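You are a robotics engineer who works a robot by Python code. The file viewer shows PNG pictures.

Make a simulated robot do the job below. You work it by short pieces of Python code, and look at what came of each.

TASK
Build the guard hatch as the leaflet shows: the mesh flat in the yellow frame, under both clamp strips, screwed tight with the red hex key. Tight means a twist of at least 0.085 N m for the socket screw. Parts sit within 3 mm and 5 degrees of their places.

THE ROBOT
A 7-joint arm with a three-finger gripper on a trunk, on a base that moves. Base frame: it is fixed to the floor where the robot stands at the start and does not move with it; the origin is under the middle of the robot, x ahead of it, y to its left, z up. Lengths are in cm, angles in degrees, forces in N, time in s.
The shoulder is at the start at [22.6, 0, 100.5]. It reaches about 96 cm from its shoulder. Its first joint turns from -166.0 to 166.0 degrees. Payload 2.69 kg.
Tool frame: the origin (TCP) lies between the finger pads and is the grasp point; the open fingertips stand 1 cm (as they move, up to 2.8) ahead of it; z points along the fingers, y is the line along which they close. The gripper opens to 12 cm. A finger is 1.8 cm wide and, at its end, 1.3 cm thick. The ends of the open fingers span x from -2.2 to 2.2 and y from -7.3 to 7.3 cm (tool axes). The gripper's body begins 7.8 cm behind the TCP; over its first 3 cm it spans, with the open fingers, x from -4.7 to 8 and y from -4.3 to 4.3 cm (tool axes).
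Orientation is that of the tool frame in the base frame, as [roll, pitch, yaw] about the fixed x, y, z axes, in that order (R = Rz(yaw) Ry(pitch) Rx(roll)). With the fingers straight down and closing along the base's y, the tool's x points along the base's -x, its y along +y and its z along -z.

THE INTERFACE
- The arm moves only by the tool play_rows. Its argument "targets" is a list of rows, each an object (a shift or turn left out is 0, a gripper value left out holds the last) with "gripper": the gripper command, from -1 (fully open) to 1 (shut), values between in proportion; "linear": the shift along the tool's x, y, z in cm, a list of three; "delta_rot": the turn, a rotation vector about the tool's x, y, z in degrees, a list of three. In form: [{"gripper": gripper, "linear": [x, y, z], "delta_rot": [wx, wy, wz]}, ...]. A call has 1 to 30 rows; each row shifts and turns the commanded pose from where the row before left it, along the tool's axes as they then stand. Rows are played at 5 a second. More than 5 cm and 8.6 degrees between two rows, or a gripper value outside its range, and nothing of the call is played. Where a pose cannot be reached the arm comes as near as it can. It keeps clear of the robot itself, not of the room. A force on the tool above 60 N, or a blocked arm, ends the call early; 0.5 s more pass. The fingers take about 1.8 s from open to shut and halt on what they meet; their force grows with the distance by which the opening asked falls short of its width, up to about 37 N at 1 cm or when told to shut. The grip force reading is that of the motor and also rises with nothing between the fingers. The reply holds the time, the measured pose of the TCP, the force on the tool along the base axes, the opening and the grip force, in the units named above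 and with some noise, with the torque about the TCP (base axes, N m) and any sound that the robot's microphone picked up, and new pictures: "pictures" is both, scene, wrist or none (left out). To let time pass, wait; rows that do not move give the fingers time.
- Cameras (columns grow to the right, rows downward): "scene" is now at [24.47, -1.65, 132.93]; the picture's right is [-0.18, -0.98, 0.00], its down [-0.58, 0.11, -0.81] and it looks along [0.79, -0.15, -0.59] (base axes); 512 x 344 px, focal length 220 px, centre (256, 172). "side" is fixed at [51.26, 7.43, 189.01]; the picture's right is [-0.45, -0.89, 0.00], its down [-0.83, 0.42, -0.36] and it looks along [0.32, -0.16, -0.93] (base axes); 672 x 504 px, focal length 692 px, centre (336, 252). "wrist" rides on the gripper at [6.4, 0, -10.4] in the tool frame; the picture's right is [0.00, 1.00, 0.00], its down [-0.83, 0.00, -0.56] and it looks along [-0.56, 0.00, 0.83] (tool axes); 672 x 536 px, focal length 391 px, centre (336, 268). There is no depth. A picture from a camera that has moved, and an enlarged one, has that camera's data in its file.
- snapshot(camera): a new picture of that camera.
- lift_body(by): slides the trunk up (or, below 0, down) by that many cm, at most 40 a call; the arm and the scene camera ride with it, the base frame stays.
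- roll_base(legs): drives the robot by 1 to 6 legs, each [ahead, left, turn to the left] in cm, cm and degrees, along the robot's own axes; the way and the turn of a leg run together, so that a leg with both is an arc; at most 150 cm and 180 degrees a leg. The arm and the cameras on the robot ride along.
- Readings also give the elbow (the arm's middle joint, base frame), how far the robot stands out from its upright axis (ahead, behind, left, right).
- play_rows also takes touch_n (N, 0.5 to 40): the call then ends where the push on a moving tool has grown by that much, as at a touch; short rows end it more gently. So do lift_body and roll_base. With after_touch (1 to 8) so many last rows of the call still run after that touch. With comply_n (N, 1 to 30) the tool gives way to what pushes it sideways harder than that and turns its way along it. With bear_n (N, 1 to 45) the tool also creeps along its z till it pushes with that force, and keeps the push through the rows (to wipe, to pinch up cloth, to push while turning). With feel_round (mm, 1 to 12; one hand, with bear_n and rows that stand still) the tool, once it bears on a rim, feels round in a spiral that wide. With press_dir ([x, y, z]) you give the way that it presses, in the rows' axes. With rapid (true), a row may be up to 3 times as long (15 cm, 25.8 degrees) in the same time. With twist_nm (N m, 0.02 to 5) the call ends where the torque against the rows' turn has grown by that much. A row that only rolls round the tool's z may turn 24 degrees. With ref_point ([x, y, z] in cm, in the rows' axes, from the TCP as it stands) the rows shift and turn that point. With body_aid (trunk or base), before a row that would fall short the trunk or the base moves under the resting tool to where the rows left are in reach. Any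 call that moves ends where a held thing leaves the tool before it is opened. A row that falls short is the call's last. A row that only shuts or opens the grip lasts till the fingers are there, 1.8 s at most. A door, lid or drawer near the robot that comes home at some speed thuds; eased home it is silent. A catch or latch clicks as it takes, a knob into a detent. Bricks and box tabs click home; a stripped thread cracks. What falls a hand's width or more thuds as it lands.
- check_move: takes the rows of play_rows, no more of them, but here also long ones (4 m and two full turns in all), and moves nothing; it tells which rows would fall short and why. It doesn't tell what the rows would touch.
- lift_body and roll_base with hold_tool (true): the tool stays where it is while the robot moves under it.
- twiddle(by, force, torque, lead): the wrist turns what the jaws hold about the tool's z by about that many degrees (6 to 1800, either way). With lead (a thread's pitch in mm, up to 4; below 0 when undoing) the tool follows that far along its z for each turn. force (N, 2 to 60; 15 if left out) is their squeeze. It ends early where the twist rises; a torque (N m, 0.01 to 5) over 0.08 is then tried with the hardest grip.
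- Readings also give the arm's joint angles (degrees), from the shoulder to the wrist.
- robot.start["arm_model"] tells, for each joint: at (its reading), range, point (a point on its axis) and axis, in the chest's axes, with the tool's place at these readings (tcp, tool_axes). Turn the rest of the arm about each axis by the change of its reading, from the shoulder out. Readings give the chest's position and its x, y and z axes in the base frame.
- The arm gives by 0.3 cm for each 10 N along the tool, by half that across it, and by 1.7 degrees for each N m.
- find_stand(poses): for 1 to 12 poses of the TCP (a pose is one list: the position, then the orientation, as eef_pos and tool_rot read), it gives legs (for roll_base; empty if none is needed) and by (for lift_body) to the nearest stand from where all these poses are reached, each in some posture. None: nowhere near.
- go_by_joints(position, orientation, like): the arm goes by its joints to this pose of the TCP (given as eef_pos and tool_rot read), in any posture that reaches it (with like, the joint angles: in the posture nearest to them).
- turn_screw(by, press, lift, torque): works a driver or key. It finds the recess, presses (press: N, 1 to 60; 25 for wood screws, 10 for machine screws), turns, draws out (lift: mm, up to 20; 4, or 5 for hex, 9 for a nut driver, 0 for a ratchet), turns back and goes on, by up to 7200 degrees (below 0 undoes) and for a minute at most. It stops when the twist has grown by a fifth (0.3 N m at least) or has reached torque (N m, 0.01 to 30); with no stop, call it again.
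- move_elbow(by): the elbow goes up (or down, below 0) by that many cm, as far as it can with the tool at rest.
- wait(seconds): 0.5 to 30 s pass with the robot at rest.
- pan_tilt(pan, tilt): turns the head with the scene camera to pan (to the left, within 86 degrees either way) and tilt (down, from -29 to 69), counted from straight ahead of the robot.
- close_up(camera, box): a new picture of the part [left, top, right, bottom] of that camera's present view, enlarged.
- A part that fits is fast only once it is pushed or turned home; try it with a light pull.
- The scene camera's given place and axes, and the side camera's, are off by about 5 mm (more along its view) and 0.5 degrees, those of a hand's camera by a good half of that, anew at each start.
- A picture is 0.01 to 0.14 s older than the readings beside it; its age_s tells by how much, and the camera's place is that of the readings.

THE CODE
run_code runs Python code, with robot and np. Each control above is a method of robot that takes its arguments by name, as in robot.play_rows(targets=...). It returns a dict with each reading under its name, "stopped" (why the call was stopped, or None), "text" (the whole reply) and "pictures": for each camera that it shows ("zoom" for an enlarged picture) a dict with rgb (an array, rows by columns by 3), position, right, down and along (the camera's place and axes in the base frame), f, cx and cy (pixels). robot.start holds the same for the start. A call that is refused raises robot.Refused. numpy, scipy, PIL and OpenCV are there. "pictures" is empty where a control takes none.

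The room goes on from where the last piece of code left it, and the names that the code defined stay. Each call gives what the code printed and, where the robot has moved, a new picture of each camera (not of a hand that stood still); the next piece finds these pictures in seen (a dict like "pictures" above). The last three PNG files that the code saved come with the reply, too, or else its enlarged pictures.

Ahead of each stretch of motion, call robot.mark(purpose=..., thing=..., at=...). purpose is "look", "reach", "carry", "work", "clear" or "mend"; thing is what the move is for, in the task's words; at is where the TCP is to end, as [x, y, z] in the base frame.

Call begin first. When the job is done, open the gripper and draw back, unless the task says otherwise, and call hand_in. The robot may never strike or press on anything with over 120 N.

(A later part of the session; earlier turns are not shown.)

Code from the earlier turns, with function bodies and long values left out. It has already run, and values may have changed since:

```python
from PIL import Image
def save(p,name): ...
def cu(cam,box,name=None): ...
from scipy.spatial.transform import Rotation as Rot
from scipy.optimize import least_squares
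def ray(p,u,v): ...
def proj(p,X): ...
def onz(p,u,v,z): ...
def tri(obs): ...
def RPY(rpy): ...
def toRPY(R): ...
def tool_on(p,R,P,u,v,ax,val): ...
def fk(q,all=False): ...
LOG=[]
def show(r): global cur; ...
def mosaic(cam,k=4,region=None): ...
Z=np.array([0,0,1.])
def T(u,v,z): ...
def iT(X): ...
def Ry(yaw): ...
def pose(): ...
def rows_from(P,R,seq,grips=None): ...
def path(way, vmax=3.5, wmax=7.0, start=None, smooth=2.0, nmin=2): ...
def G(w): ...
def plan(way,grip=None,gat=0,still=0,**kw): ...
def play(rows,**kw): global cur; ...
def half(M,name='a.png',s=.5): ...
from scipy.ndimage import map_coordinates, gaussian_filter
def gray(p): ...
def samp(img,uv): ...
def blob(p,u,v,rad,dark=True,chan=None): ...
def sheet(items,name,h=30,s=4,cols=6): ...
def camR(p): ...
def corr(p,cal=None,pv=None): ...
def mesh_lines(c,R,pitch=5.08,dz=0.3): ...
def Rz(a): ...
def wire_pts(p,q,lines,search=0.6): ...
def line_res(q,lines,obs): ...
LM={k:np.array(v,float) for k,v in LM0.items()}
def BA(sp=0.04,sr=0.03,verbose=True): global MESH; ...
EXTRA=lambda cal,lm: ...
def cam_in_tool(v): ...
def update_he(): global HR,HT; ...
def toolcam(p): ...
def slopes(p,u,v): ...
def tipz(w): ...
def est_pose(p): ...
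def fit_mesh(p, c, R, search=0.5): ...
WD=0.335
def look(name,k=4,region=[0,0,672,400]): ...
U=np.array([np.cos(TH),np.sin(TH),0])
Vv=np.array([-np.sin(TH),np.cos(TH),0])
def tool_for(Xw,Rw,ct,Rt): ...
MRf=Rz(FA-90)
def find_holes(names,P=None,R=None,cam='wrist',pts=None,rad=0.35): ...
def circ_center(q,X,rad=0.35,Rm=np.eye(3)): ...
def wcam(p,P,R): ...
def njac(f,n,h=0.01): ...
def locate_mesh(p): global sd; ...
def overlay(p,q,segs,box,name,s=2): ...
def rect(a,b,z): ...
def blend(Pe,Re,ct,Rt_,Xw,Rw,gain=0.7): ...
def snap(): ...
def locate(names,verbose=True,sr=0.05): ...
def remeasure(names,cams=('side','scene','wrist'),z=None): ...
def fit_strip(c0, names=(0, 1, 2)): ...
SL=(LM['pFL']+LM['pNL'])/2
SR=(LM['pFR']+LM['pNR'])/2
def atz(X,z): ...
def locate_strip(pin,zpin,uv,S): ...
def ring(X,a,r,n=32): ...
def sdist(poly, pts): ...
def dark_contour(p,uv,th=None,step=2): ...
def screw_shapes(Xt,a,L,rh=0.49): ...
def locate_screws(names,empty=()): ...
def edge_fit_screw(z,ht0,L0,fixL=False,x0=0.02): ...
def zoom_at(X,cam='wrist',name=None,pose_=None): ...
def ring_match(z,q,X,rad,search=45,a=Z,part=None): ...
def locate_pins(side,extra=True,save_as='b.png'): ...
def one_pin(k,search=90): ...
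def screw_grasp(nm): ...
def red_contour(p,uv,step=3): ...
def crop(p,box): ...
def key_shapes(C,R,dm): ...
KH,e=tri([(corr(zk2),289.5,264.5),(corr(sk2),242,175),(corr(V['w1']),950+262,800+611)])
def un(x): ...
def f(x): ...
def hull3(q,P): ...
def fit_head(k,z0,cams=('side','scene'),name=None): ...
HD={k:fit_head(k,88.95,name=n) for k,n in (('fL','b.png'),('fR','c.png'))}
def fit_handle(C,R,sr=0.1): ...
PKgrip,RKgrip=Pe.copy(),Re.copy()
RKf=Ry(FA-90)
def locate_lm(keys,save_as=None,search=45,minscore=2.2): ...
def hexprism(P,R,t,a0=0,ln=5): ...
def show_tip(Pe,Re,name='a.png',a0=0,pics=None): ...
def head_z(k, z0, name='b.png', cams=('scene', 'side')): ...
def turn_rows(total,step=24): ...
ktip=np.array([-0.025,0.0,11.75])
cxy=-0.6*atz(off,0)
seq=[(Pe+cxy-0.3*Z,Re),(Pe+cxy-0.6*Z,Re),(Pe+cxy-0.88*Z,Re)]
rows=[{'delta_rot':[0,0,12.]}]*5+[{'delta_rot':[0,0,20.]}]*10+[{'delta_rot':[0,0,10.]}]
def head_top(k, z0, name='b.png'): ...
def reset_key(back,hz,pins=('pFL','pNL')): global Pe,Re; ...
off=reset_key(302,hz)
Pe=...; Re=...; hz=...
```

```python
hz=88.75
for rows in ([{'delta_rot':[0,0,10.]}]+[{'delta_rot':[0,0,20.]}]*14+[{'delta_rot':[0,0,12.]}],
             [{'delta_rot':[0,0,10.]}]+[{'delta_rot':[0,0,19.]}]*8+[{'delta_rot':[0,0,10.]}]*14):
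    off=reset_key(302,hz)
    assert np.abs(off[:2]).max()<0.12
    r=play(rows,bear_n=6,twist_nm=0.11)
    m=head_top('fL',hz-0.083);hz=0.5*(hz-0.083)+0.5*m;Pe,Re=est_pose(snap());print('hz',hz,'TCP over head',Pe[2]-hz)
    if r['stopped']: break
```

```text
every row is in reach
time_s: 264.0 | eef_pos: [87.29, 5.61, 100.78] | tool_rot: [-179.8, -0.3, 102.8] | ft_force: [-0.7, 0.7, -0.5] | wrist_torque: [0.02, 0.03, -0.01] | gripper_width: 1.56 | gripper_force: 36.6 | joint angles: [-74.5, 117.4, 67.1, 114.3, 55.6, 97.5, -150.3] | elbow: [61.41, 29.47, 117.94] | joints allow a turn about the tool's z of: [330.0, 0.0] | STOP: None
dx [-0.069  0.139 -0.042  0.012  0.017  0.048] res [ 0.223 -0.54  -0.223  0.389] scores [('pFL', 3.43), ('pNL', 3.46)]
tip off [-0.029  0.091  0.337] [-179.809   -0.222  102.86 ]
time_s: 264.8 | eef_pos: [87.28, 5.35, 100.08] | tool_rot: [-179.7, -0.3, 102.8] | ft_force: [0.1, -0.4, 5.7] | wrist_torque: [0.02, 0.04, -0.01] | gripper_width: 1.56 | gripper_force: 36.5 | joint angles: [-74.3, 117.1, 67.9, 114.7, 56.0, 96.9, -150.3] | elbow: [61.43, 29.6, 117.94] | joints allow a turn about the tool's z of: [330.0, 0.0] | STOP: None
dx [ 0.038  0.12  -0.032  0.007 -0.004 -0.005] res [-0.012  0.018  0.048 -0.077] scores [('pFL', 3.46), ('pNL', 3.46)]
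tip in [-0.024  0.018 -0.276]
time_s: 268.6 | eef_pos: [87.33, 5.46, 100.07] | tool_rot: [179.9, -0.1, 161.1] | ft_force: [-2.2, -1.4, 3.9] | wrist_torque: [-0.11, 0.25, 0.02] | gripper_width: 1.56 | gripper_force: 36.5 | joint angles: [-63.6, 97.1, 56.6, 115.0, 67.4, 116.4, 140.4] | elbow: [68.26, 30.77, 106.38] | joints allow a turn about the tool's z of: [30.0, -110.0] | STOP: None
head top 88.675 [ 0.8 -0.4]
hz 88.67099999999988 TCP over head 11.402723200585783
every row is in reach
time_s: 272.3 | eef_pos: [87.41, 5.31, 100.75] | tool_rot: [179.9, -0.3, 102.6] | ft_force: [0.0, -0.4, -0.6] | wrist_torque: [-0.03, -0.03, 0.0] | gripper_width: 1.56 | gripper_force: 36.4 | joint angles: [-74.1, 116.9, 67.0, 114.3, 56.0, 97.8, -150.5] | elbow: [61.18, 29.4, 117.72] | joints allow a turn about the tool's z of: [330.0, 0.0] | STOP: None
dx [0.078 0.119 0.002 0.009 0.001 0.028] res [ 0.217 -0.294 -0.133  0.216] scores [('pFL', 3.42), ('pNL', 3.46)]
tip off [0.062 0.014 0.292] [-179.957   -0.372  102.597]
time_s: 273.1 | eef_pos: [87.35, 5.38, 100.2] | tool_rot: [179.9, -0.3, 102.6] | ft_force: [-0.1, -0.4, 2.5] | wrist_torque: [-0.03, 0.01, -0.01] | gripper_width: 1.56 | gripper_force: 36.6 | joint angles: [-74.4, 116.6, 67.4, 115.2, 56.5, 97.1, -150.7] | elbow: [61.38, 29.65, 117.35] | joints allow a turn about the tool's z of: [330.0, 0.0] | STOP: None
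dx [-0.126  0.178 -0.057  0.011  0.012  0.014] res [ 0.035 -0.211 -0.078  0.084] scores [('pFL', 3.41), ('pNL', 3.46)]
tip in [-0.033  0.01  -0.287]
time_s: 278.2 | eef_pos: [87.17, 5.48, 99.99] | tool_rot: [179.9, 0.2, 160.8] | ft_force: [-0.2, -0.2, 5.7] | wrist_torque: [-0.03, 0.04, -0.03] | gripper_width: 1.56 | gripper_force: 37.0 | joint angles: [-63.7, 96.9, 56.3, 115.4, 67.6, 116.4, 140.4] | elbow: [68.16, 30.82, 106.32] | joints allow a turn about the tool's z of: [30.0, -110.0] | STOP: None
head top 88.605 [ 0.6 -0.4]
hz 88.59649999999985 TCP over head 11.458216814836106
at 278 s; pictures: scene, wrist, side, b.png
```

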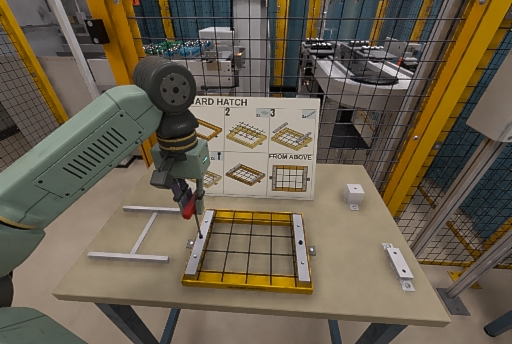

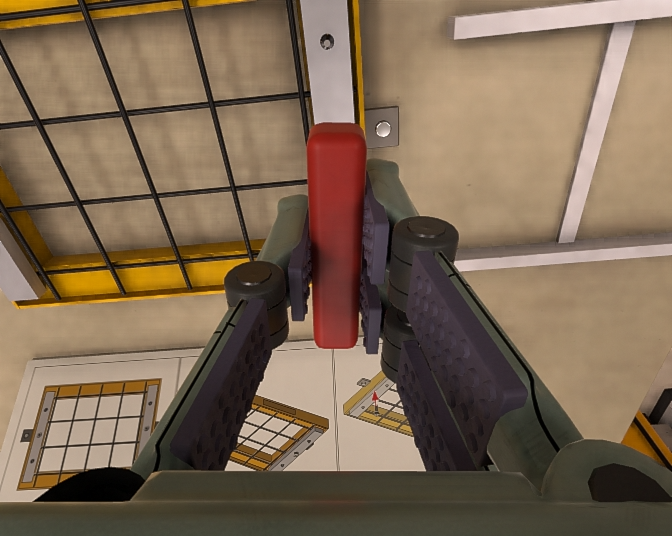

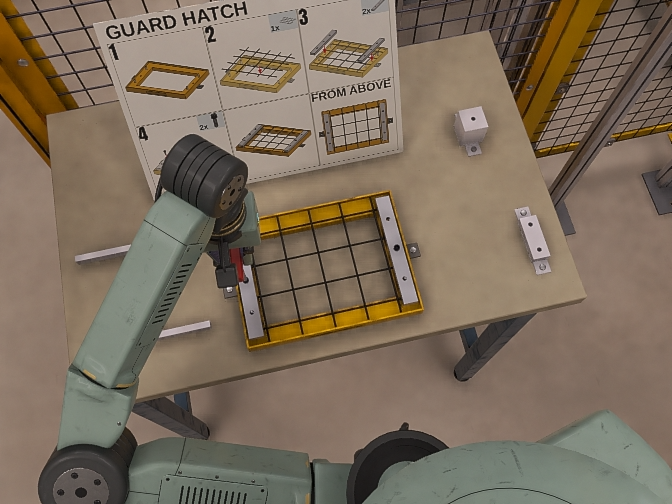

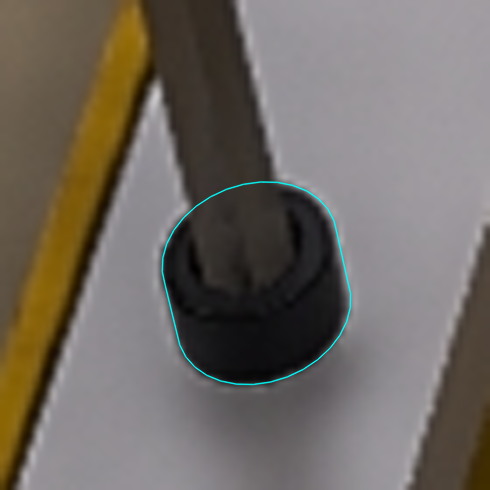

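```python
off=reset_key(302,hz)
assert np.abs(off[:2]).max()<0.12
y0=cur['tool_rot'][2]
r=play([{'delta_rot':[0,0,8.]}]*30,bear_n=6,twist_nm=0.12)
if not r['stopped']: r=play([{'delta_rot':[0,0,7.]}]*10,bear_n=6,twist_nm=0.12)
print('turned',(y0-r['tool_rot'][2])%360)
m=head_top('fL',88.55);Pe,Re=est_pose(snap());print('TCP over head',Pe[2]-m)
head_top('fR',88.55,'c.png')
```

```text
every row is in reach
time_s: 282.0 | eef_pos: [87.42, 5.4, 100.5] | tool_rot: [179.9, -0.2, 102.6] | ft_force: [1.1, -0.2, -0.4] | wrist_torque: [0.0, 0.02, 0.0] | gripper_width: 1.56 | gripper_force: 37.6 | joint angles: [-74.4, 117.1, 67.2, 114.6, 56.0, 97.2, -150.4] | elbow: [61.15, 29.67, 117.76] | joints allow a turn about the tool's z of: [330.0, 0.0] | STOP: None
dx [-0.114  0.112 -0.023  0.007  0.007 -0.003] res [-0.028 -0.002 -0.023 -0.07 ] scores [('pFL', 3.36), ('pNL', 3.46)]
tip off [0.025 0.031 0.254] [-179.956   -0.265  102.705]
time_s: 282.9 | eef_pos: [87.28, 5.28, 100.17] | tool_rot: [180.0, -0.3, 102.6] | ft_force: [0.0, 0.7, 3.7] | wrist_torque: [-0.01, 0.07, 0.03] | gripper_width: 1.56 | gripper_force: 36.8 | joint angles: [-74.4, 116.9, 67.8, 115.2, 56.4, 96.7, -150.6] | elbow: [61.45, 30.07, 117.57] | joints allow a turn about the tool's z of: [330.0, 0.0] | STOP: None
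dx [ 0.048  0.184 -0.014  0.012  0.003  0.029] res [ 0.208 -0.317 -0.136  0.208] scores [('pFL', 3.41), ('pNL', 3.46)]
tip in [-0.029  0.011 -0.303]
time_s: 289.3 | eef_pos: [87.31, 5.38, 99.95] | tool_rot: [180.0, 0.1, -137.0] | ft_force: [-0.8, -1.0, 6.8] | wrist_torque: [-0.12, 0.11, 0.01] | gripper_width: 1.56 | gripper_force: 36.7 | joint angles: [-63.6, 96.8, 56.6, 115.3, 67.7, 116.4, 78.1] | elbow: [68.2, 30.92, 106.18] | joints allow a turn about the tool's z of: [90.0, -110.0] | STOP: None
time_s: 291.8 | eef_pos: [87.33, 5.38, 99.93] | tool_rot: [179.8, -0.3, 153.0] | ft_force: [-0.5, 0.7, 4.3] | wrist_torque: [-0.06, 0.11, 0.01] | gripper_width: 1.56 | gripper_force: 36.5 | joint angles: [-63.4, 97.0, 56.8, 115.2, 67.7, 116.5, 148.1] | elbow: [68.18, 30.79, 106.23] | joints allow a turn about the tool's z of: [20.0, -110.0] | STOP: None
turned 309.6
head top 88.505 [ 0.2 -0.6]
TCP over head 11.492719357562876
head top 88.5 [0.6 0. ]
at 292 s; pictures: scene, wrist, side, b.png, c.png
```

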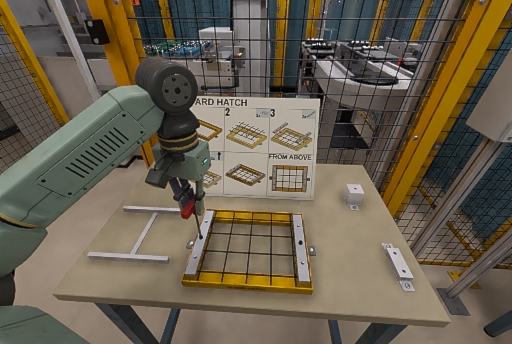

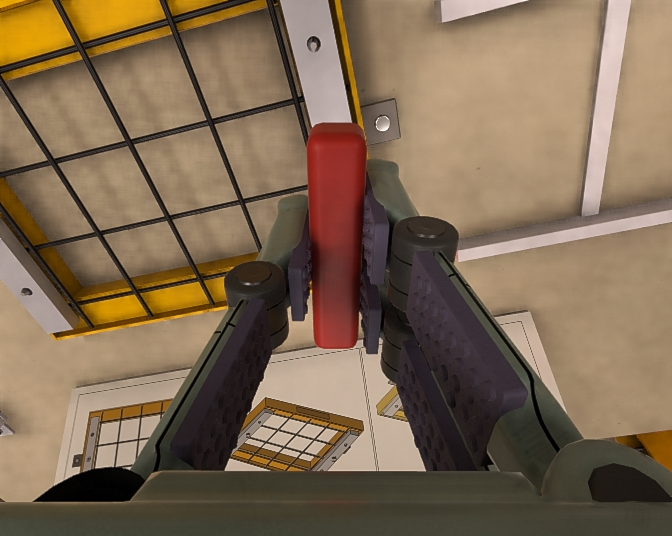

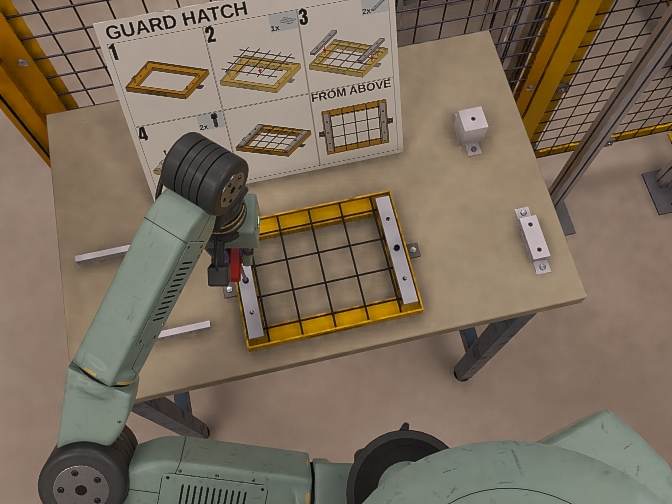

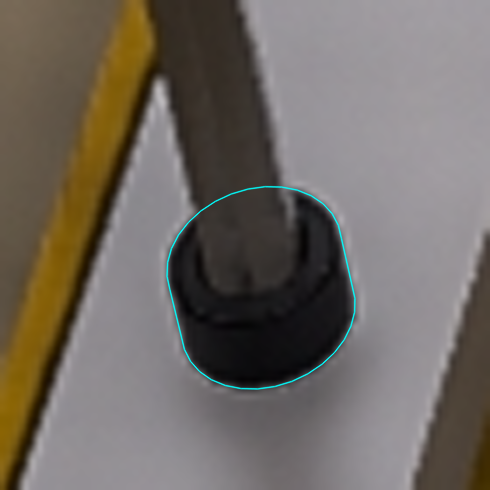

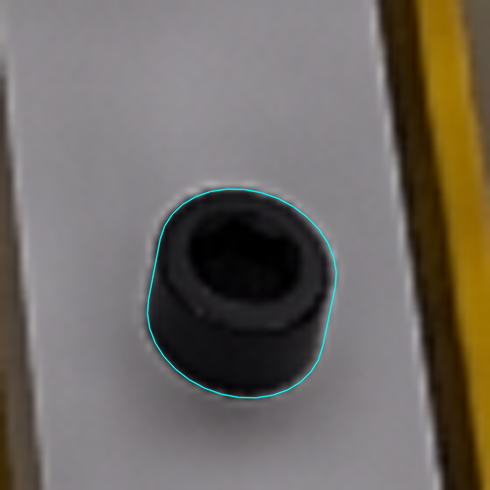

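```python
hz=88.52
off=reset_key(122,hz)
assert np.abs(off[:2]).max()<0.12
y0=cur['tool_rot'][2]
r=play([{'delta_rot':[0,0,5.]}]*25,bear_n=6,twist_nm=0.13)
print('turned',(y0-r['tool_rot'][2])%360)
m=head_top('fL',88.55);Pe,Re=est_pose(snap());print('TCP over head',Pe[2]-m)
```

```text
every row is in reach
time_s: 293.9 | eef_pos: [87.29, 5.4, 100.44] | tool_rot: [-179.8, 0.2, -85.3] | ft_force: [0.7, 0.1, -0.3] | wrist_torque: [-0.01, -0.03, 0.01] | gripper_width: 1.56 | gripper_force: 37.0 | joint angles: [-73.4, 114.7, 66.2, 114.9, 57.5, 99.0, 36.1] | elbow: [62.09, 30.32, 116.64] | joints allow a turn about the tool's z of: [140.0, -10.0] | STOP: None
dx [-0.057 -0.074  0.046 -0.005  0.004  0.004] res [-0.079 -0.003  0.128 -0.016] scores [('pFL', 3.01), ('pNL', 3.46)]
tip off [-0.003  0.021  0.291] [-179.826    0.198  -85.387]
time_s: 294.8 | eef_pos: [87.31, 5.37, 99.83] | tool_rot: [-179.9, 0.0, -85.3] | ft_force: [-0.9, -1.1, 3.2] | wrist_torque: [0.02, 0.04, 0.0] | gripper_width: 1.56 | gripper_force: 37.2 | joint angles: [-73.4, 114.2, 66.7, 115.5, 58.0, 98.5, 36.1] | elbow: [61.9, 30.09, 116.23] | joints allow a turn about the tool's z of: [140.0, -10.0] | STOP: None
dx [-0.01  -0.037  0.017  0.002  0.02  -0.077] res [ 0.192 -0.716 -0.2    0.769] scores [('pFL', 3.09), ('pNL', 3.46)]
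tip in [ 0.014 -0.01  -0.288]
time_s: 301.8 | eef_pos: [87.34, 5.41, 99.97] | tool_rot: [-179.8, -0.2, 169.8] | ft_force: [-1.7, -0.9, -1.5] | wrist_torque: [0.0, 0.0, -0.02] | gripper_width: 1.56 | gripper_force: 36.4 | joint angles: [-63.8, 96.9, 56.8, 115.2, 67.5, 116.2, 131.6] | elbow: [68.13, 30.77, 106.26] | joints allow a turn about the tool's z of: [40.0, -120.0] | stopped in row 22: the torque grew by the amount asked; the commanded pose is now the measured one | STOP: stopped in row 22: the torque grew by the amount asked; the commanded pose is now the measured one
turned 104.89999999999998
head top 88.47 [-0.2 -0.8]
TCP over head 11.561640088384166
at 302 s; pictures: scene, wrist, side, b.png
```

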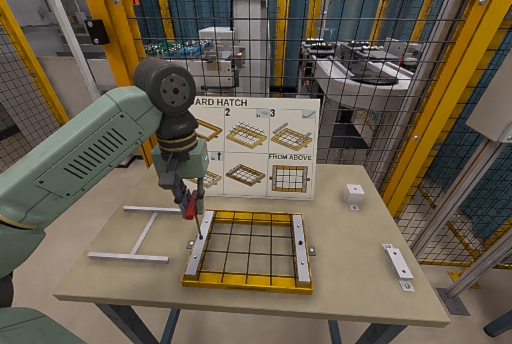

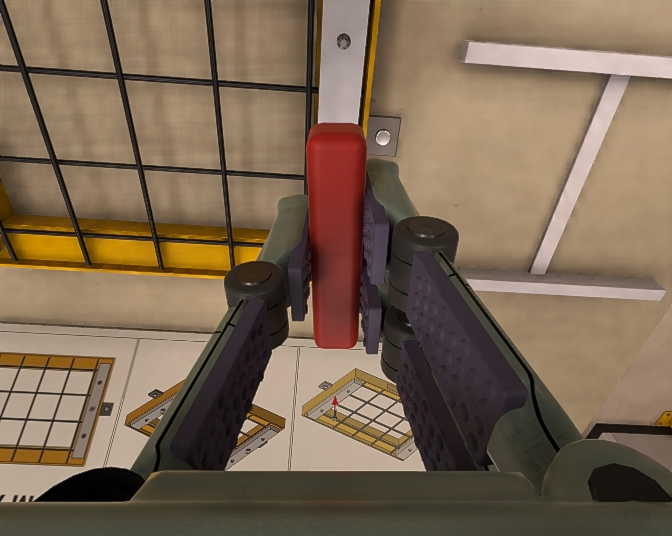

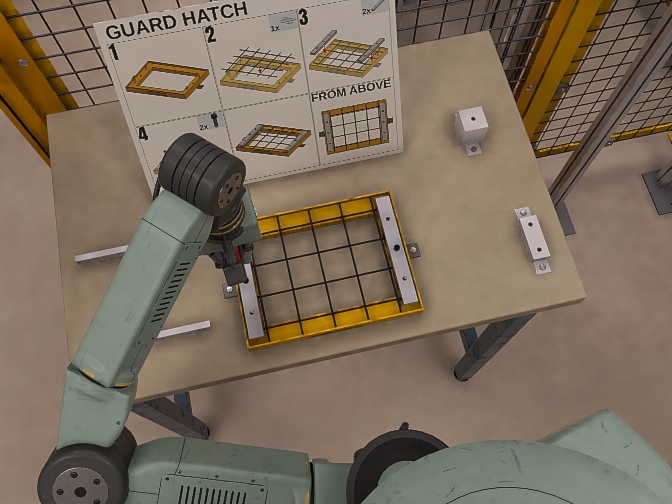

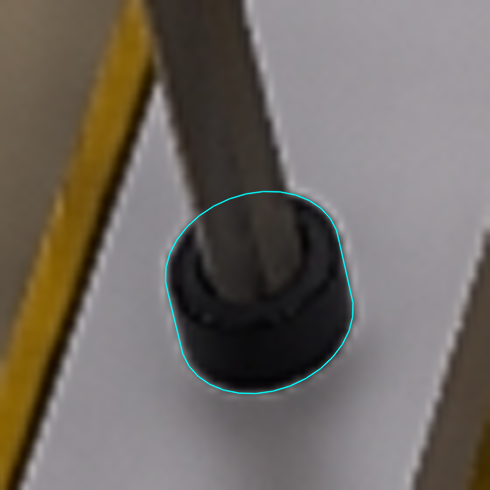

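```python
y0=cur['tool_rot'][2]
r=play([{'delta_rot':[0,0,1.0]}]*22,twist_nm=0.16)
print('turned',(y0-r['tool_rot'][2])%360)
m=head_top('fL',88.55);Pe,Re=est_pose(snap());print('TCP over head',Pe[2]-m)
zk3=cu('side',[425,75,537,159],'a.png');zk3['cam']='side'
LM['kh']=KH.copy()
hs=[h for cam in ('side','scene') for h in find_holes(['kh'],cam=cam,rad=0.38)]
print([h[2] for h in hs],tri([(corr(z),b[0],b[1]) for _,z,b in hs]),KH)
```

```text
time_s: 306.8 | eef_pos: [87.33, 5.4, 99.92] | tool_rot: [179.9, -0.4, 154.8] | ft_force: [-0.1, -0.5, -0.2] | wrist_torque: [0.01, 0.02, 0.01] | gripper_width: 1.56 | gripper_force: 36.9 | joint angles: [-70.0, 108.2, 63.7, 115.1, 61.4, 104.8, 152.4] | elbow: [64.44, 30.73, 113.03] | joints allow a turn about the tool's z of: [20.0, -50.0] | stopped in row 17: the torque grew by the amount asked; the commanded pose is now the measured one | STOP: stopped in row 17: the torque grew by the amount asked; the commanded pose is now the measured one
turned 15.0
head top 88.485 [ 0.  -0.8]
TCP over head 11.391085663826402
[array([335.191, 251.531,  23.137,  27.245, 103.11 ]), array([256.118, 171.834,   8.934,  16.595, 107.303])] (array([ 95.414, -39.075,  90.036]), array([0.007, 0.007])) [ 95.38  -39.068  90.052]
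at 307 s; pictures: scene, wrist, side, b.png, a.png
```

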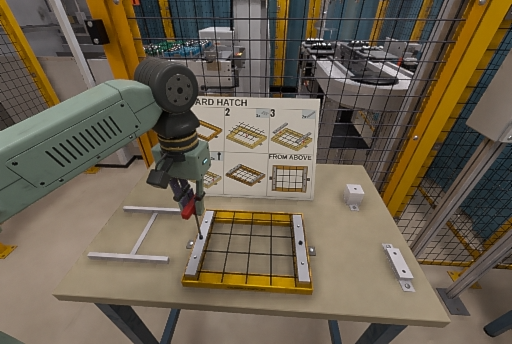

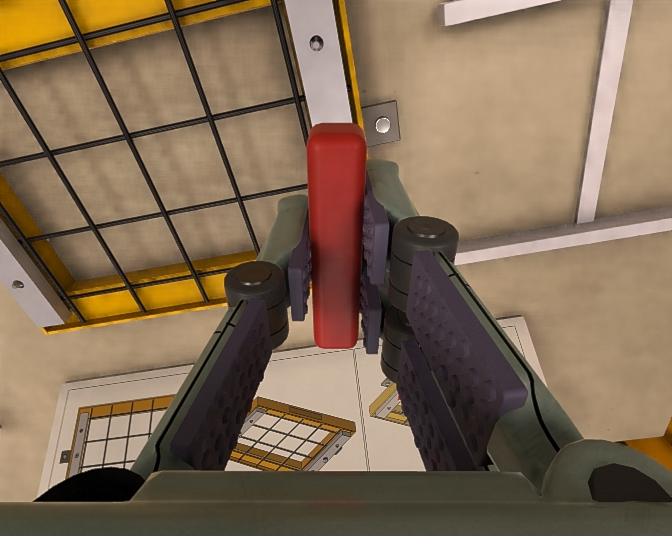

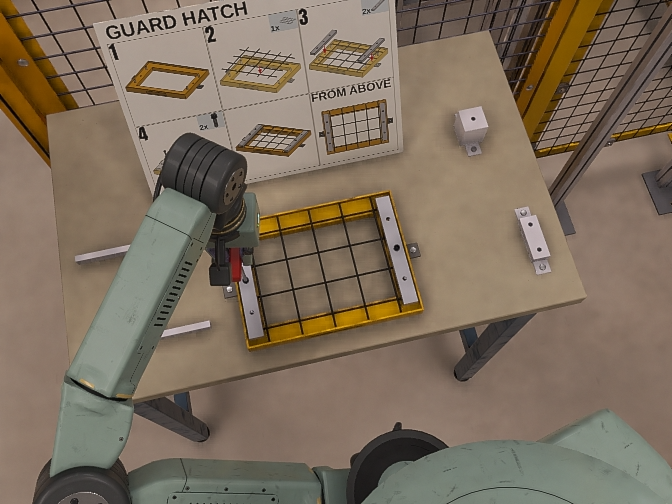

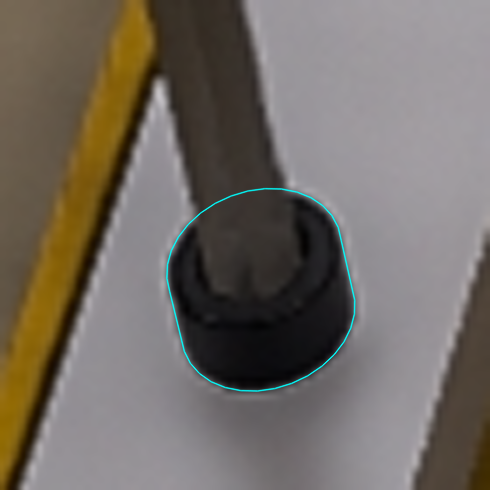

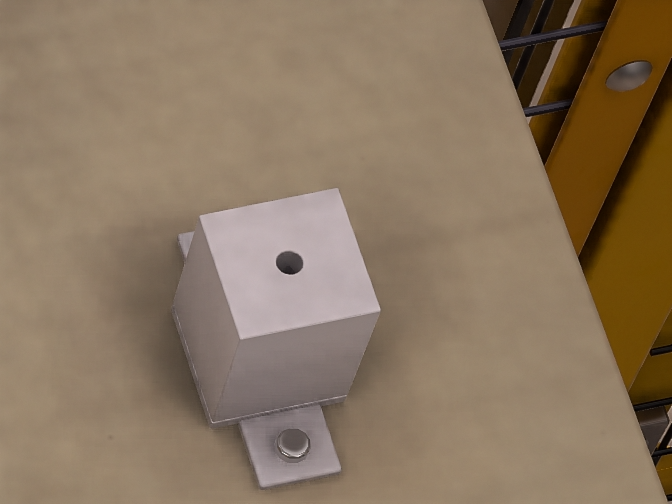

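```python
KH=np.array([95.41,-39.075,90.04])
Pt=KH+0.5*Z-RKf@ktip
robot.mark(purpose='carry',thing='red hex key',at=[float(x) for x in atz(Pt,97.35)])
up=[{'linear':[0,0,-d]} for d in (0.35,0.7)]
P1_=Pe-1.05*Re[:,2]
rows=up+plan([(atz(P1_+0.04*(Pt-P1_),102.8),Ry(159)),(atz(Pt+0.12*(P1_-Pt),104.0),Ry(248)),(atz(Pt+0.01*(P1_-Pt),103.6),RKf),(Pt+0.3*Z,RKf)],start=(P1_,Re),vmax=3.0,wmax=7)+[{'linear':[0,0,0.3]}]
c=robot.check_move(targets=rows)['text'];print(len(rows),c);assert c.startswith('every')
r=play(rows)
Pe,Re=locate_lm(['pNR'],search=30,minscore=2.8);off=iT(Pe+Re@ktip)-iT(KH);print(off,toRPY(Re))
show_tip(Pe,Re,a0=30)
za=cu('wrist',[252,70,420,204],'b.png');za['cam']='wrist'
```

```text
21 every row is in reach
time_s: 311.3 | eef_pos: [95.45, -38.93, 102.41] | tool_rot: [179.9, -0.3, -103.6] | ft_force: [0.8, 0.7, -1.4] | wrist_torque: [-0.03, 0.0, 0.0] | gripper_width: 1.56 | gripper_force: 37.1 | joint angles: [6.8, 116.8, 89.1, 62.0, 66.0, 102.8, 32.0] | elbow: [81.4, -6.97, 116.25] | joints allow a turn about the tool's z of: [140.0, -200.0] | STOP: None
dx [0. 0. 0. 0. 0. 0.] res [] scores []
[0.019 0.184 0.515] [ 179.813   -0.242 -103.491]
at 311 s; pictures: scene, wrist, side, a.png, b.png
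```

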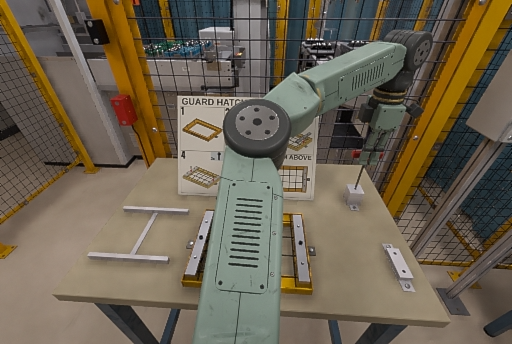

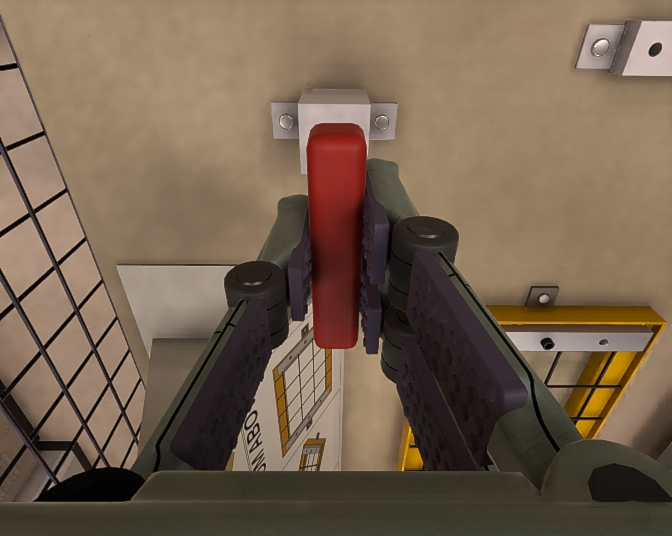

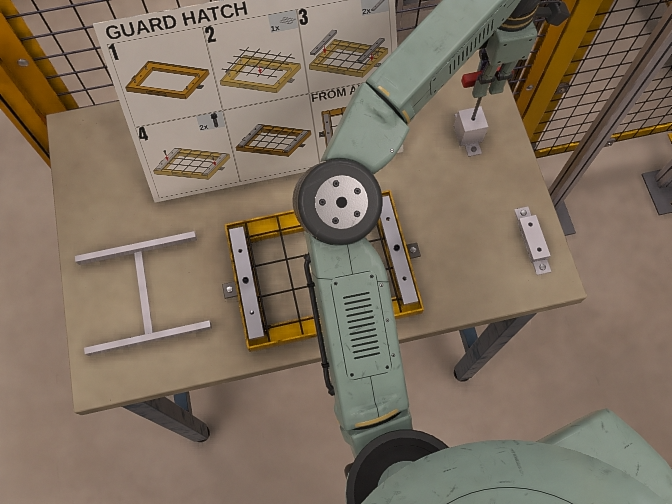

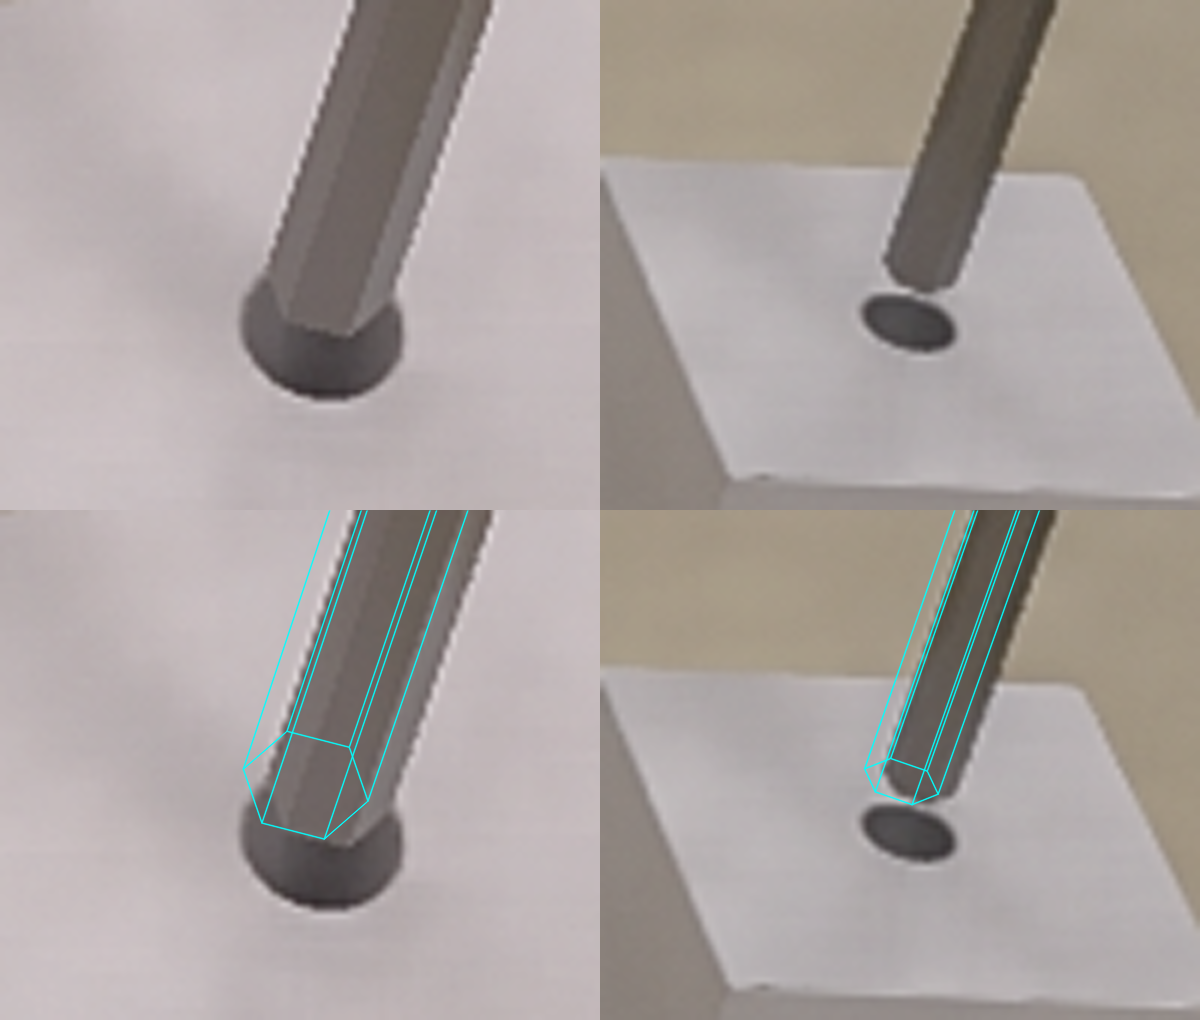

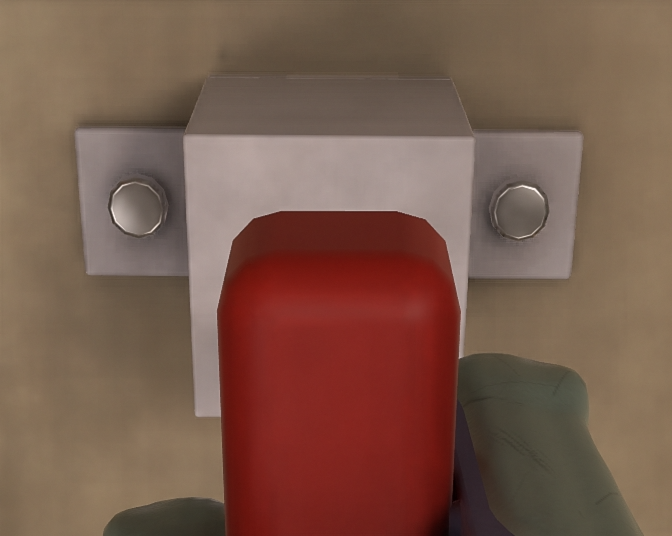

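```python
q=wcam(za,Pe,Re);c1,c2,c3=[onz(q,u,v,90.04) for u,v in ((184,135),(474,137),(194,416))]
cen=(c2+c3)/2;print(np.linalg.norm(c1-c2),np.linalg.norm(c1-c3))
offw=Pe+Re@ktip-cen;print('wrist: tip-hole',offw@U,offw@Vv,offw[2])
X=Pe+Re@ktip;p1,p2=[corr(zoom_at(X,c)) for c in ('side','scene')]
X2,e=tri([(p1,*(proj(p1,X)+[27/6,7/6])),(p2,*(proj(p2,X)+[19/6,-3/6]))]);offf=X2-KH;print('fixed: tip-hole',offf@U,offf@Vv,offf[2],e)
off=0.65*offw+0.35*offf
assert np.abs(off[:2]).max()<0.25
cxy=-0.8*atz(off,0)
seq=[(Pe+cxy-d*Z,Re) for d in (0.25,0.55,0.95,1.45,1.95,2.45,2.95,3.45,3.95,4.4,4.7,4.9,5.05)]
r=play(rows_from(Pe,Re,seq),touch_n=4)
Pe,Re=est_pose(snap());print(Pe,PKgrip)
zk3=cu('side',[425,75,537,159],'a.png')
```

```text
3.926813756662234 3.933123182650853
wrist: tip-hole -0.13381903003447995 0.18488592429874515 0.5147949720308844
fixed: tip-hole -0.13829985523275296 0.1307854248739403 0.6859739450996187 [0.006 0.006]
time_s: 314.2 | eef_pos: [95.47, -39.27, 97.44] | tool_rot: [179.9, -0.3, -103.7] | ft_force: [-0.4, 0.7, 0.2] | wrist_torque: [0.02, 0.01, 0.05] | gripper_width: 1.56 | gripper_force: 37.1 | joint angles: [4.9, 113.3, 90.5, 67.7, 67.7, 98.1, 29.8] | elbow: [82.53, -6.1, 114.52] | joints allow a turn about the tool's z of: [140.0, -200.0] | STOP: None
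[ 95.454 -38.995  97.293] [ 95.72  -38.923  97.275]
at 314 s; pictures: scene, wrist, side, a.png
```

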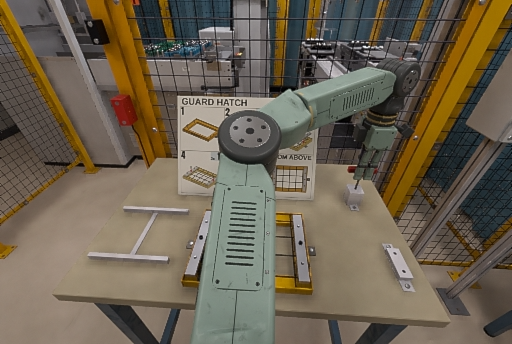

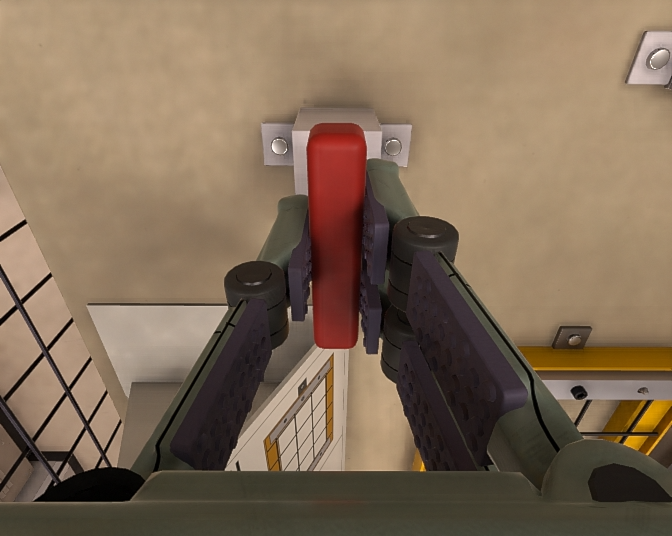

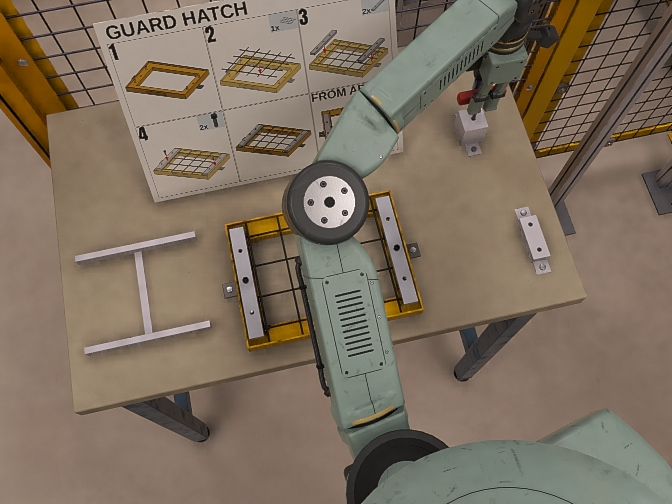

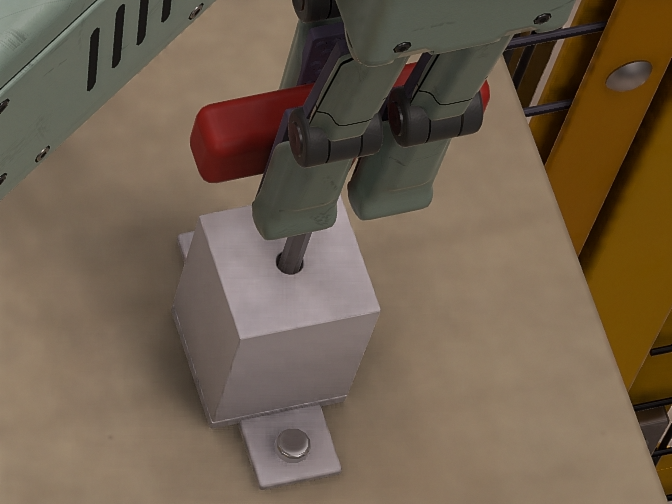

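```python
Pend=np.array([77.,-38.,108.])
robot.mark(purpose='clear',thing='red hex key',at=[float(x) for x in Pend])
rows=[{'gripper':G(4.0)}]+plan([(Pe+7*Z,Re),(Pend,Re)],start=(Pe,Re),vmax=2.6,grip=-1.0)
c=robot.check_move(targets=rows)['text'];print(len(rows),c);assert c.startswith('every')
r=play(rows)
sd=mosaic('side',k=6,region=[225,90,558,350]);sc=mosaic('scene',k=4,region=[170,170,400,300]);wf=mosaic('wrist',k=4)
Image.fromarray(sd['rgb'][1100:2150,1300:2600]).save('a.png')
Image.fromarray(sd['rgb'][450:1000,2550:3200]).save('b.png')
half(wf,'c.png')
```

```text
13 every row is in reach
time_s: 317.7 | eef_pos: [76.83, -38.2, 107.9] | tool_rot: [179.8, 0.1, -103.5] | ft_force: [0.1, 0.8, 0.3] | wrist_torque: [0.02, -0.01, -0.03] | gripper_width: 11.98 | gripper_force: 0.0 | joint angles: [2.1, 121.0, 71.9, 88.7, 57.8, 106.2, 3.2] | elbow: [79.87, -4.25, 119.77] | joints allow a turn about the tool's z of: [170.0, -170.0] | STOP: None
at 318 s; pictures: scene, wrist, side, a.png, b.png, c.png
```

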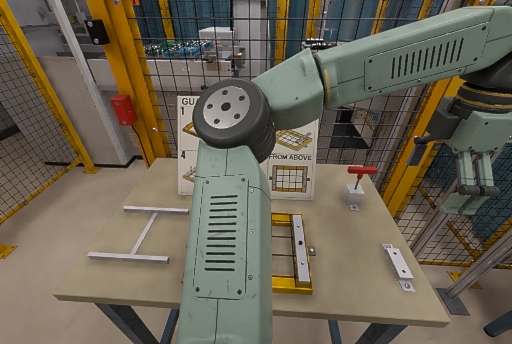

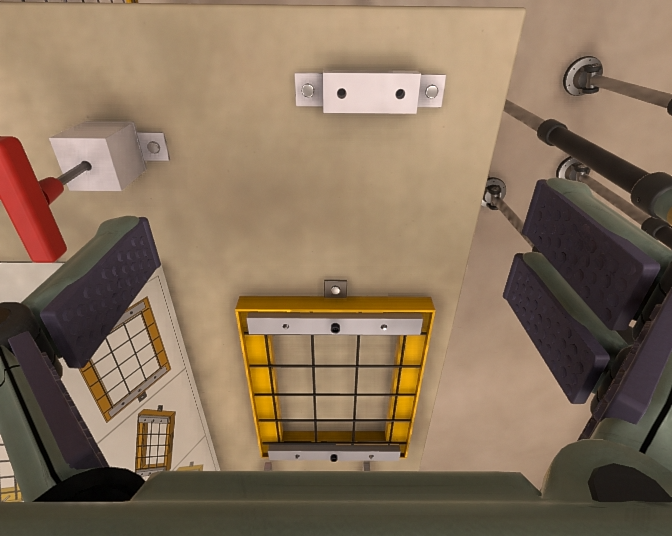

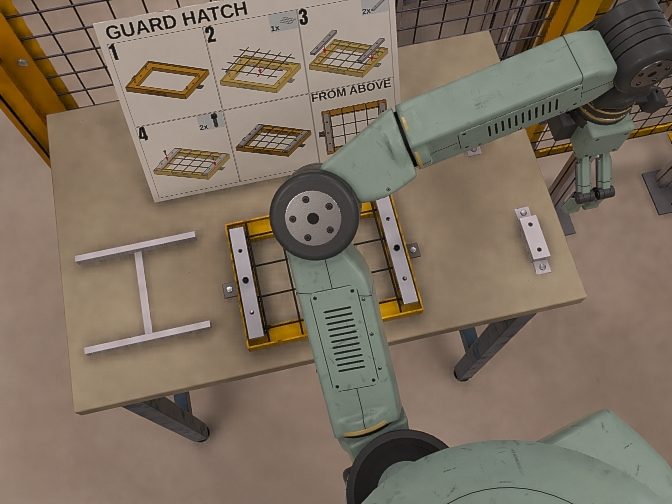

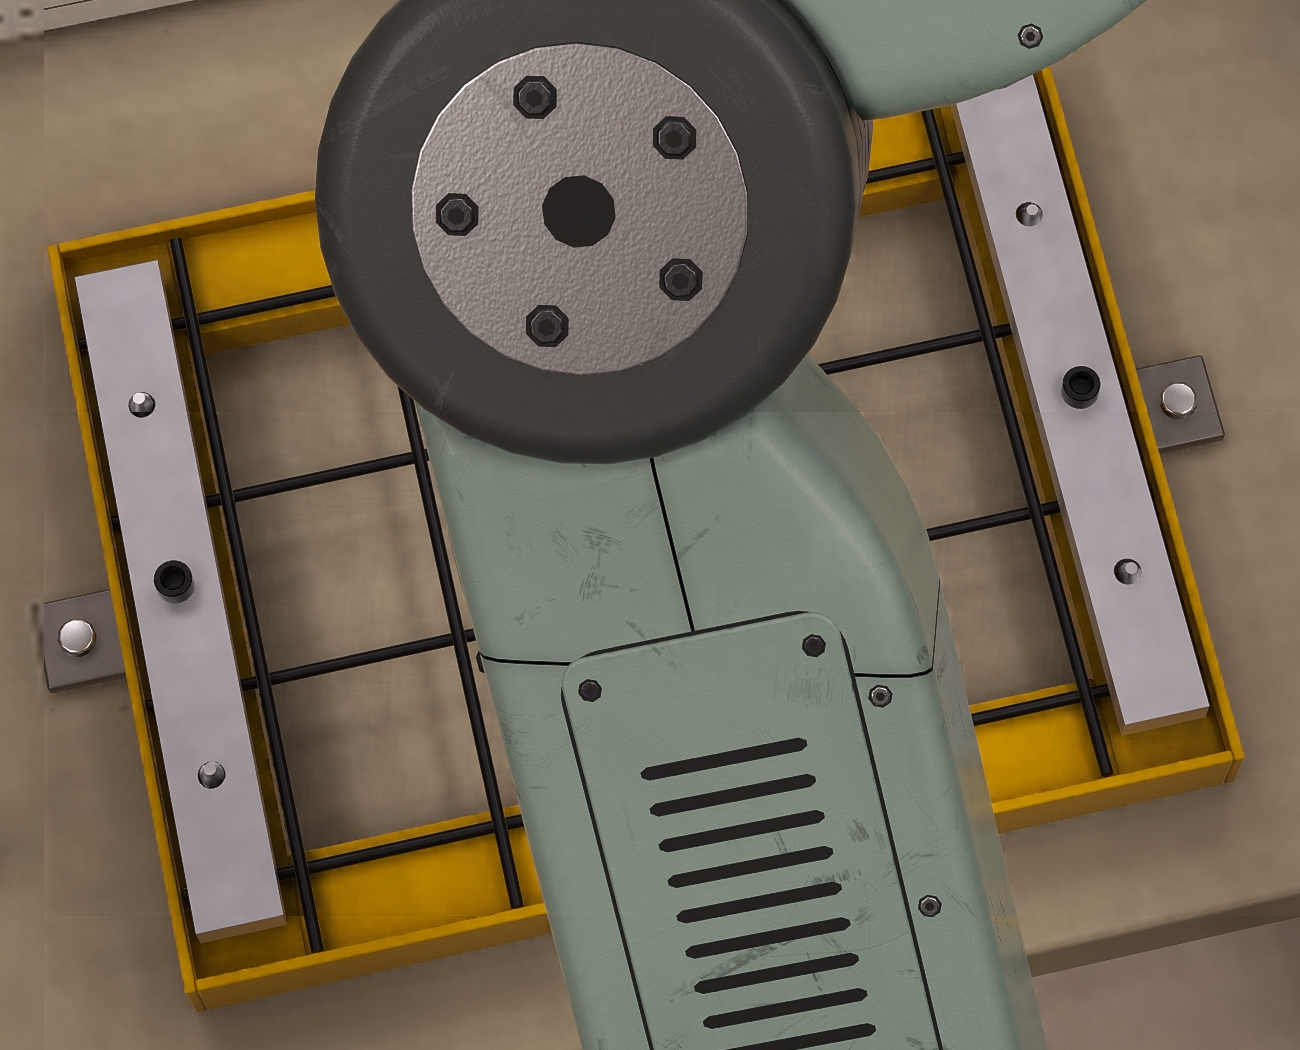

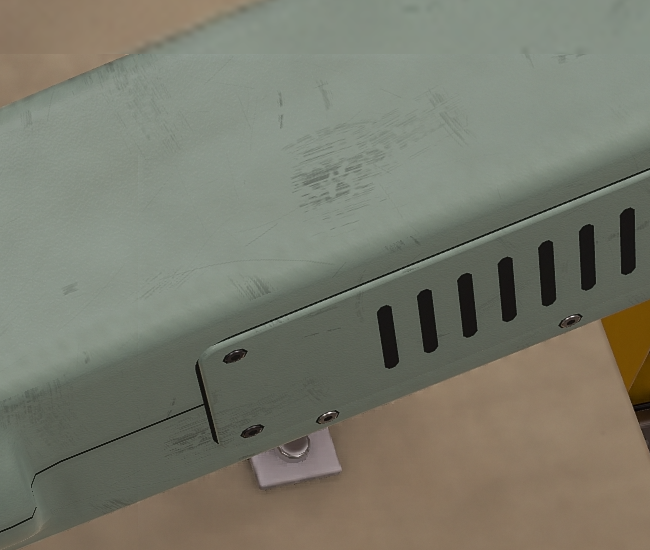

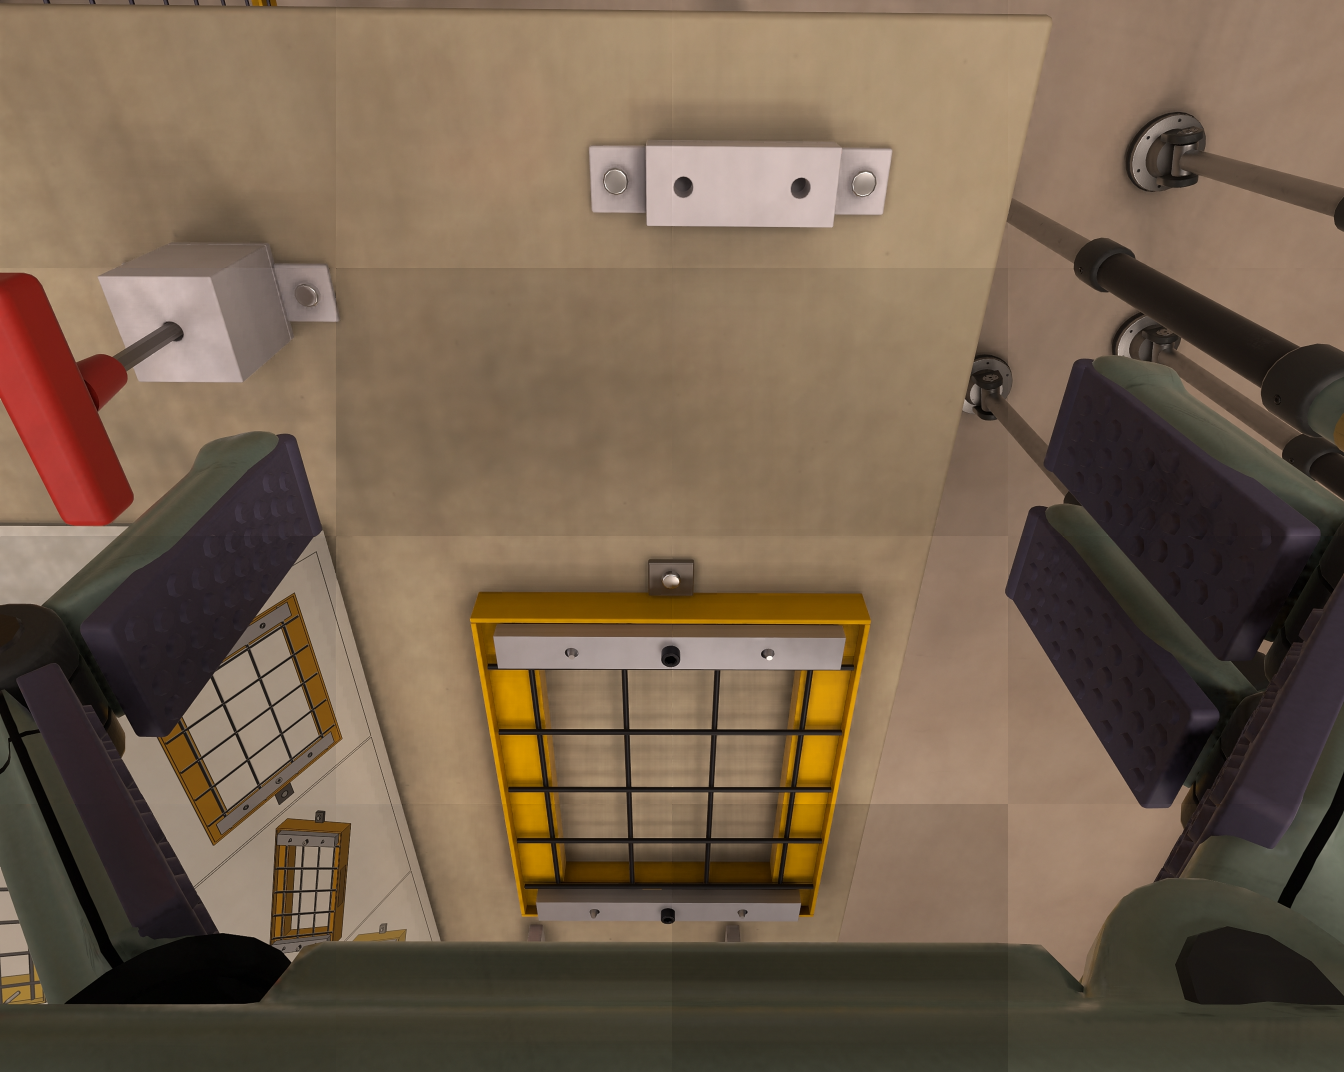

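```python
L=mesh_lines(T(0,0,86.753),MRf,5.077,WD);ob=[]
for m in (sd,sc):
    gray(m);ob.append((corr(m),wire_pts(m,corr(m),L,0.25)))
f=lambda x:np.concatenate([line_res(q,mesh_lines(T(x[0],x[1],86.753+x[2]),Rot.from_rotvec(x[3:],degrees=True).as_matrix()@MRf,5.077,WD),o) for q,o in ob])
s=least_squares(f,np.zeros(6),jac=njac(f,6),loss='cauchy',f_scale=0.5);print('mesh offset cm / deg',s.x,[len(o) for _,o in ob])
q=corr(sd)
for nm,S_,cs in (('left',SL,[(75,277),(158,261),(283,916),(196,934)]),('right',SR,[(1122,726),(1207,708)])):
    print(nm,[np.round(iT(onz(q,1300+u,1100+v,87.92))[:2]-iT(S_)[:2],2) for u,v in cs])
for k in ('fL','fR'):
    X=atz(HD[k],88.52);p=zoom_at(X,'side');qq=corr(p);c=dark_contour(p,proj(qq,X),th=80,step=1)
    c=c[np.linalg.norm(c-proj(qq,X),axis=1)<40]
    if len(c)>20:
        g=lambda x:sdist(proj(qq,screw_shapes(X+x[0]*Z,Z,0.7,rh=0.485)[0]),c)+0.25
        print(k,'head top',88.52+least_squares(g,[0.],jac=njac(g,1,0.003),loss='cauchy').x[0])
print('sounds',[l['text'] for l in LOG if any(w in l['text'].lower() for w in ('sound','crack','thud','heard','click'))])
print('largest force read',max(np.linalg.norm(l['ft_force']) for l in LOG if 'ft_force' in l))
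save(cu('wrist',[222,285,446,464]),'a.png')
```

```text
mesh offset cm / deg [-0.058  0.061  0.032  0.008 -0.093  0.14 ] [90, 41]
left [array([8.95, 1.06]), array([ 8.91, -1.14]), array([-9.06, -1.07]), array([-9.03,  1.11])]
right [array([-8.95,  1.21]), array([-8.97, -1.  ])]
fL head top 88.5088982471008
fR head top 88.51266201483897
sounds []
largest force read 8.969949832635633
at 318 s; pictures: a.png
```

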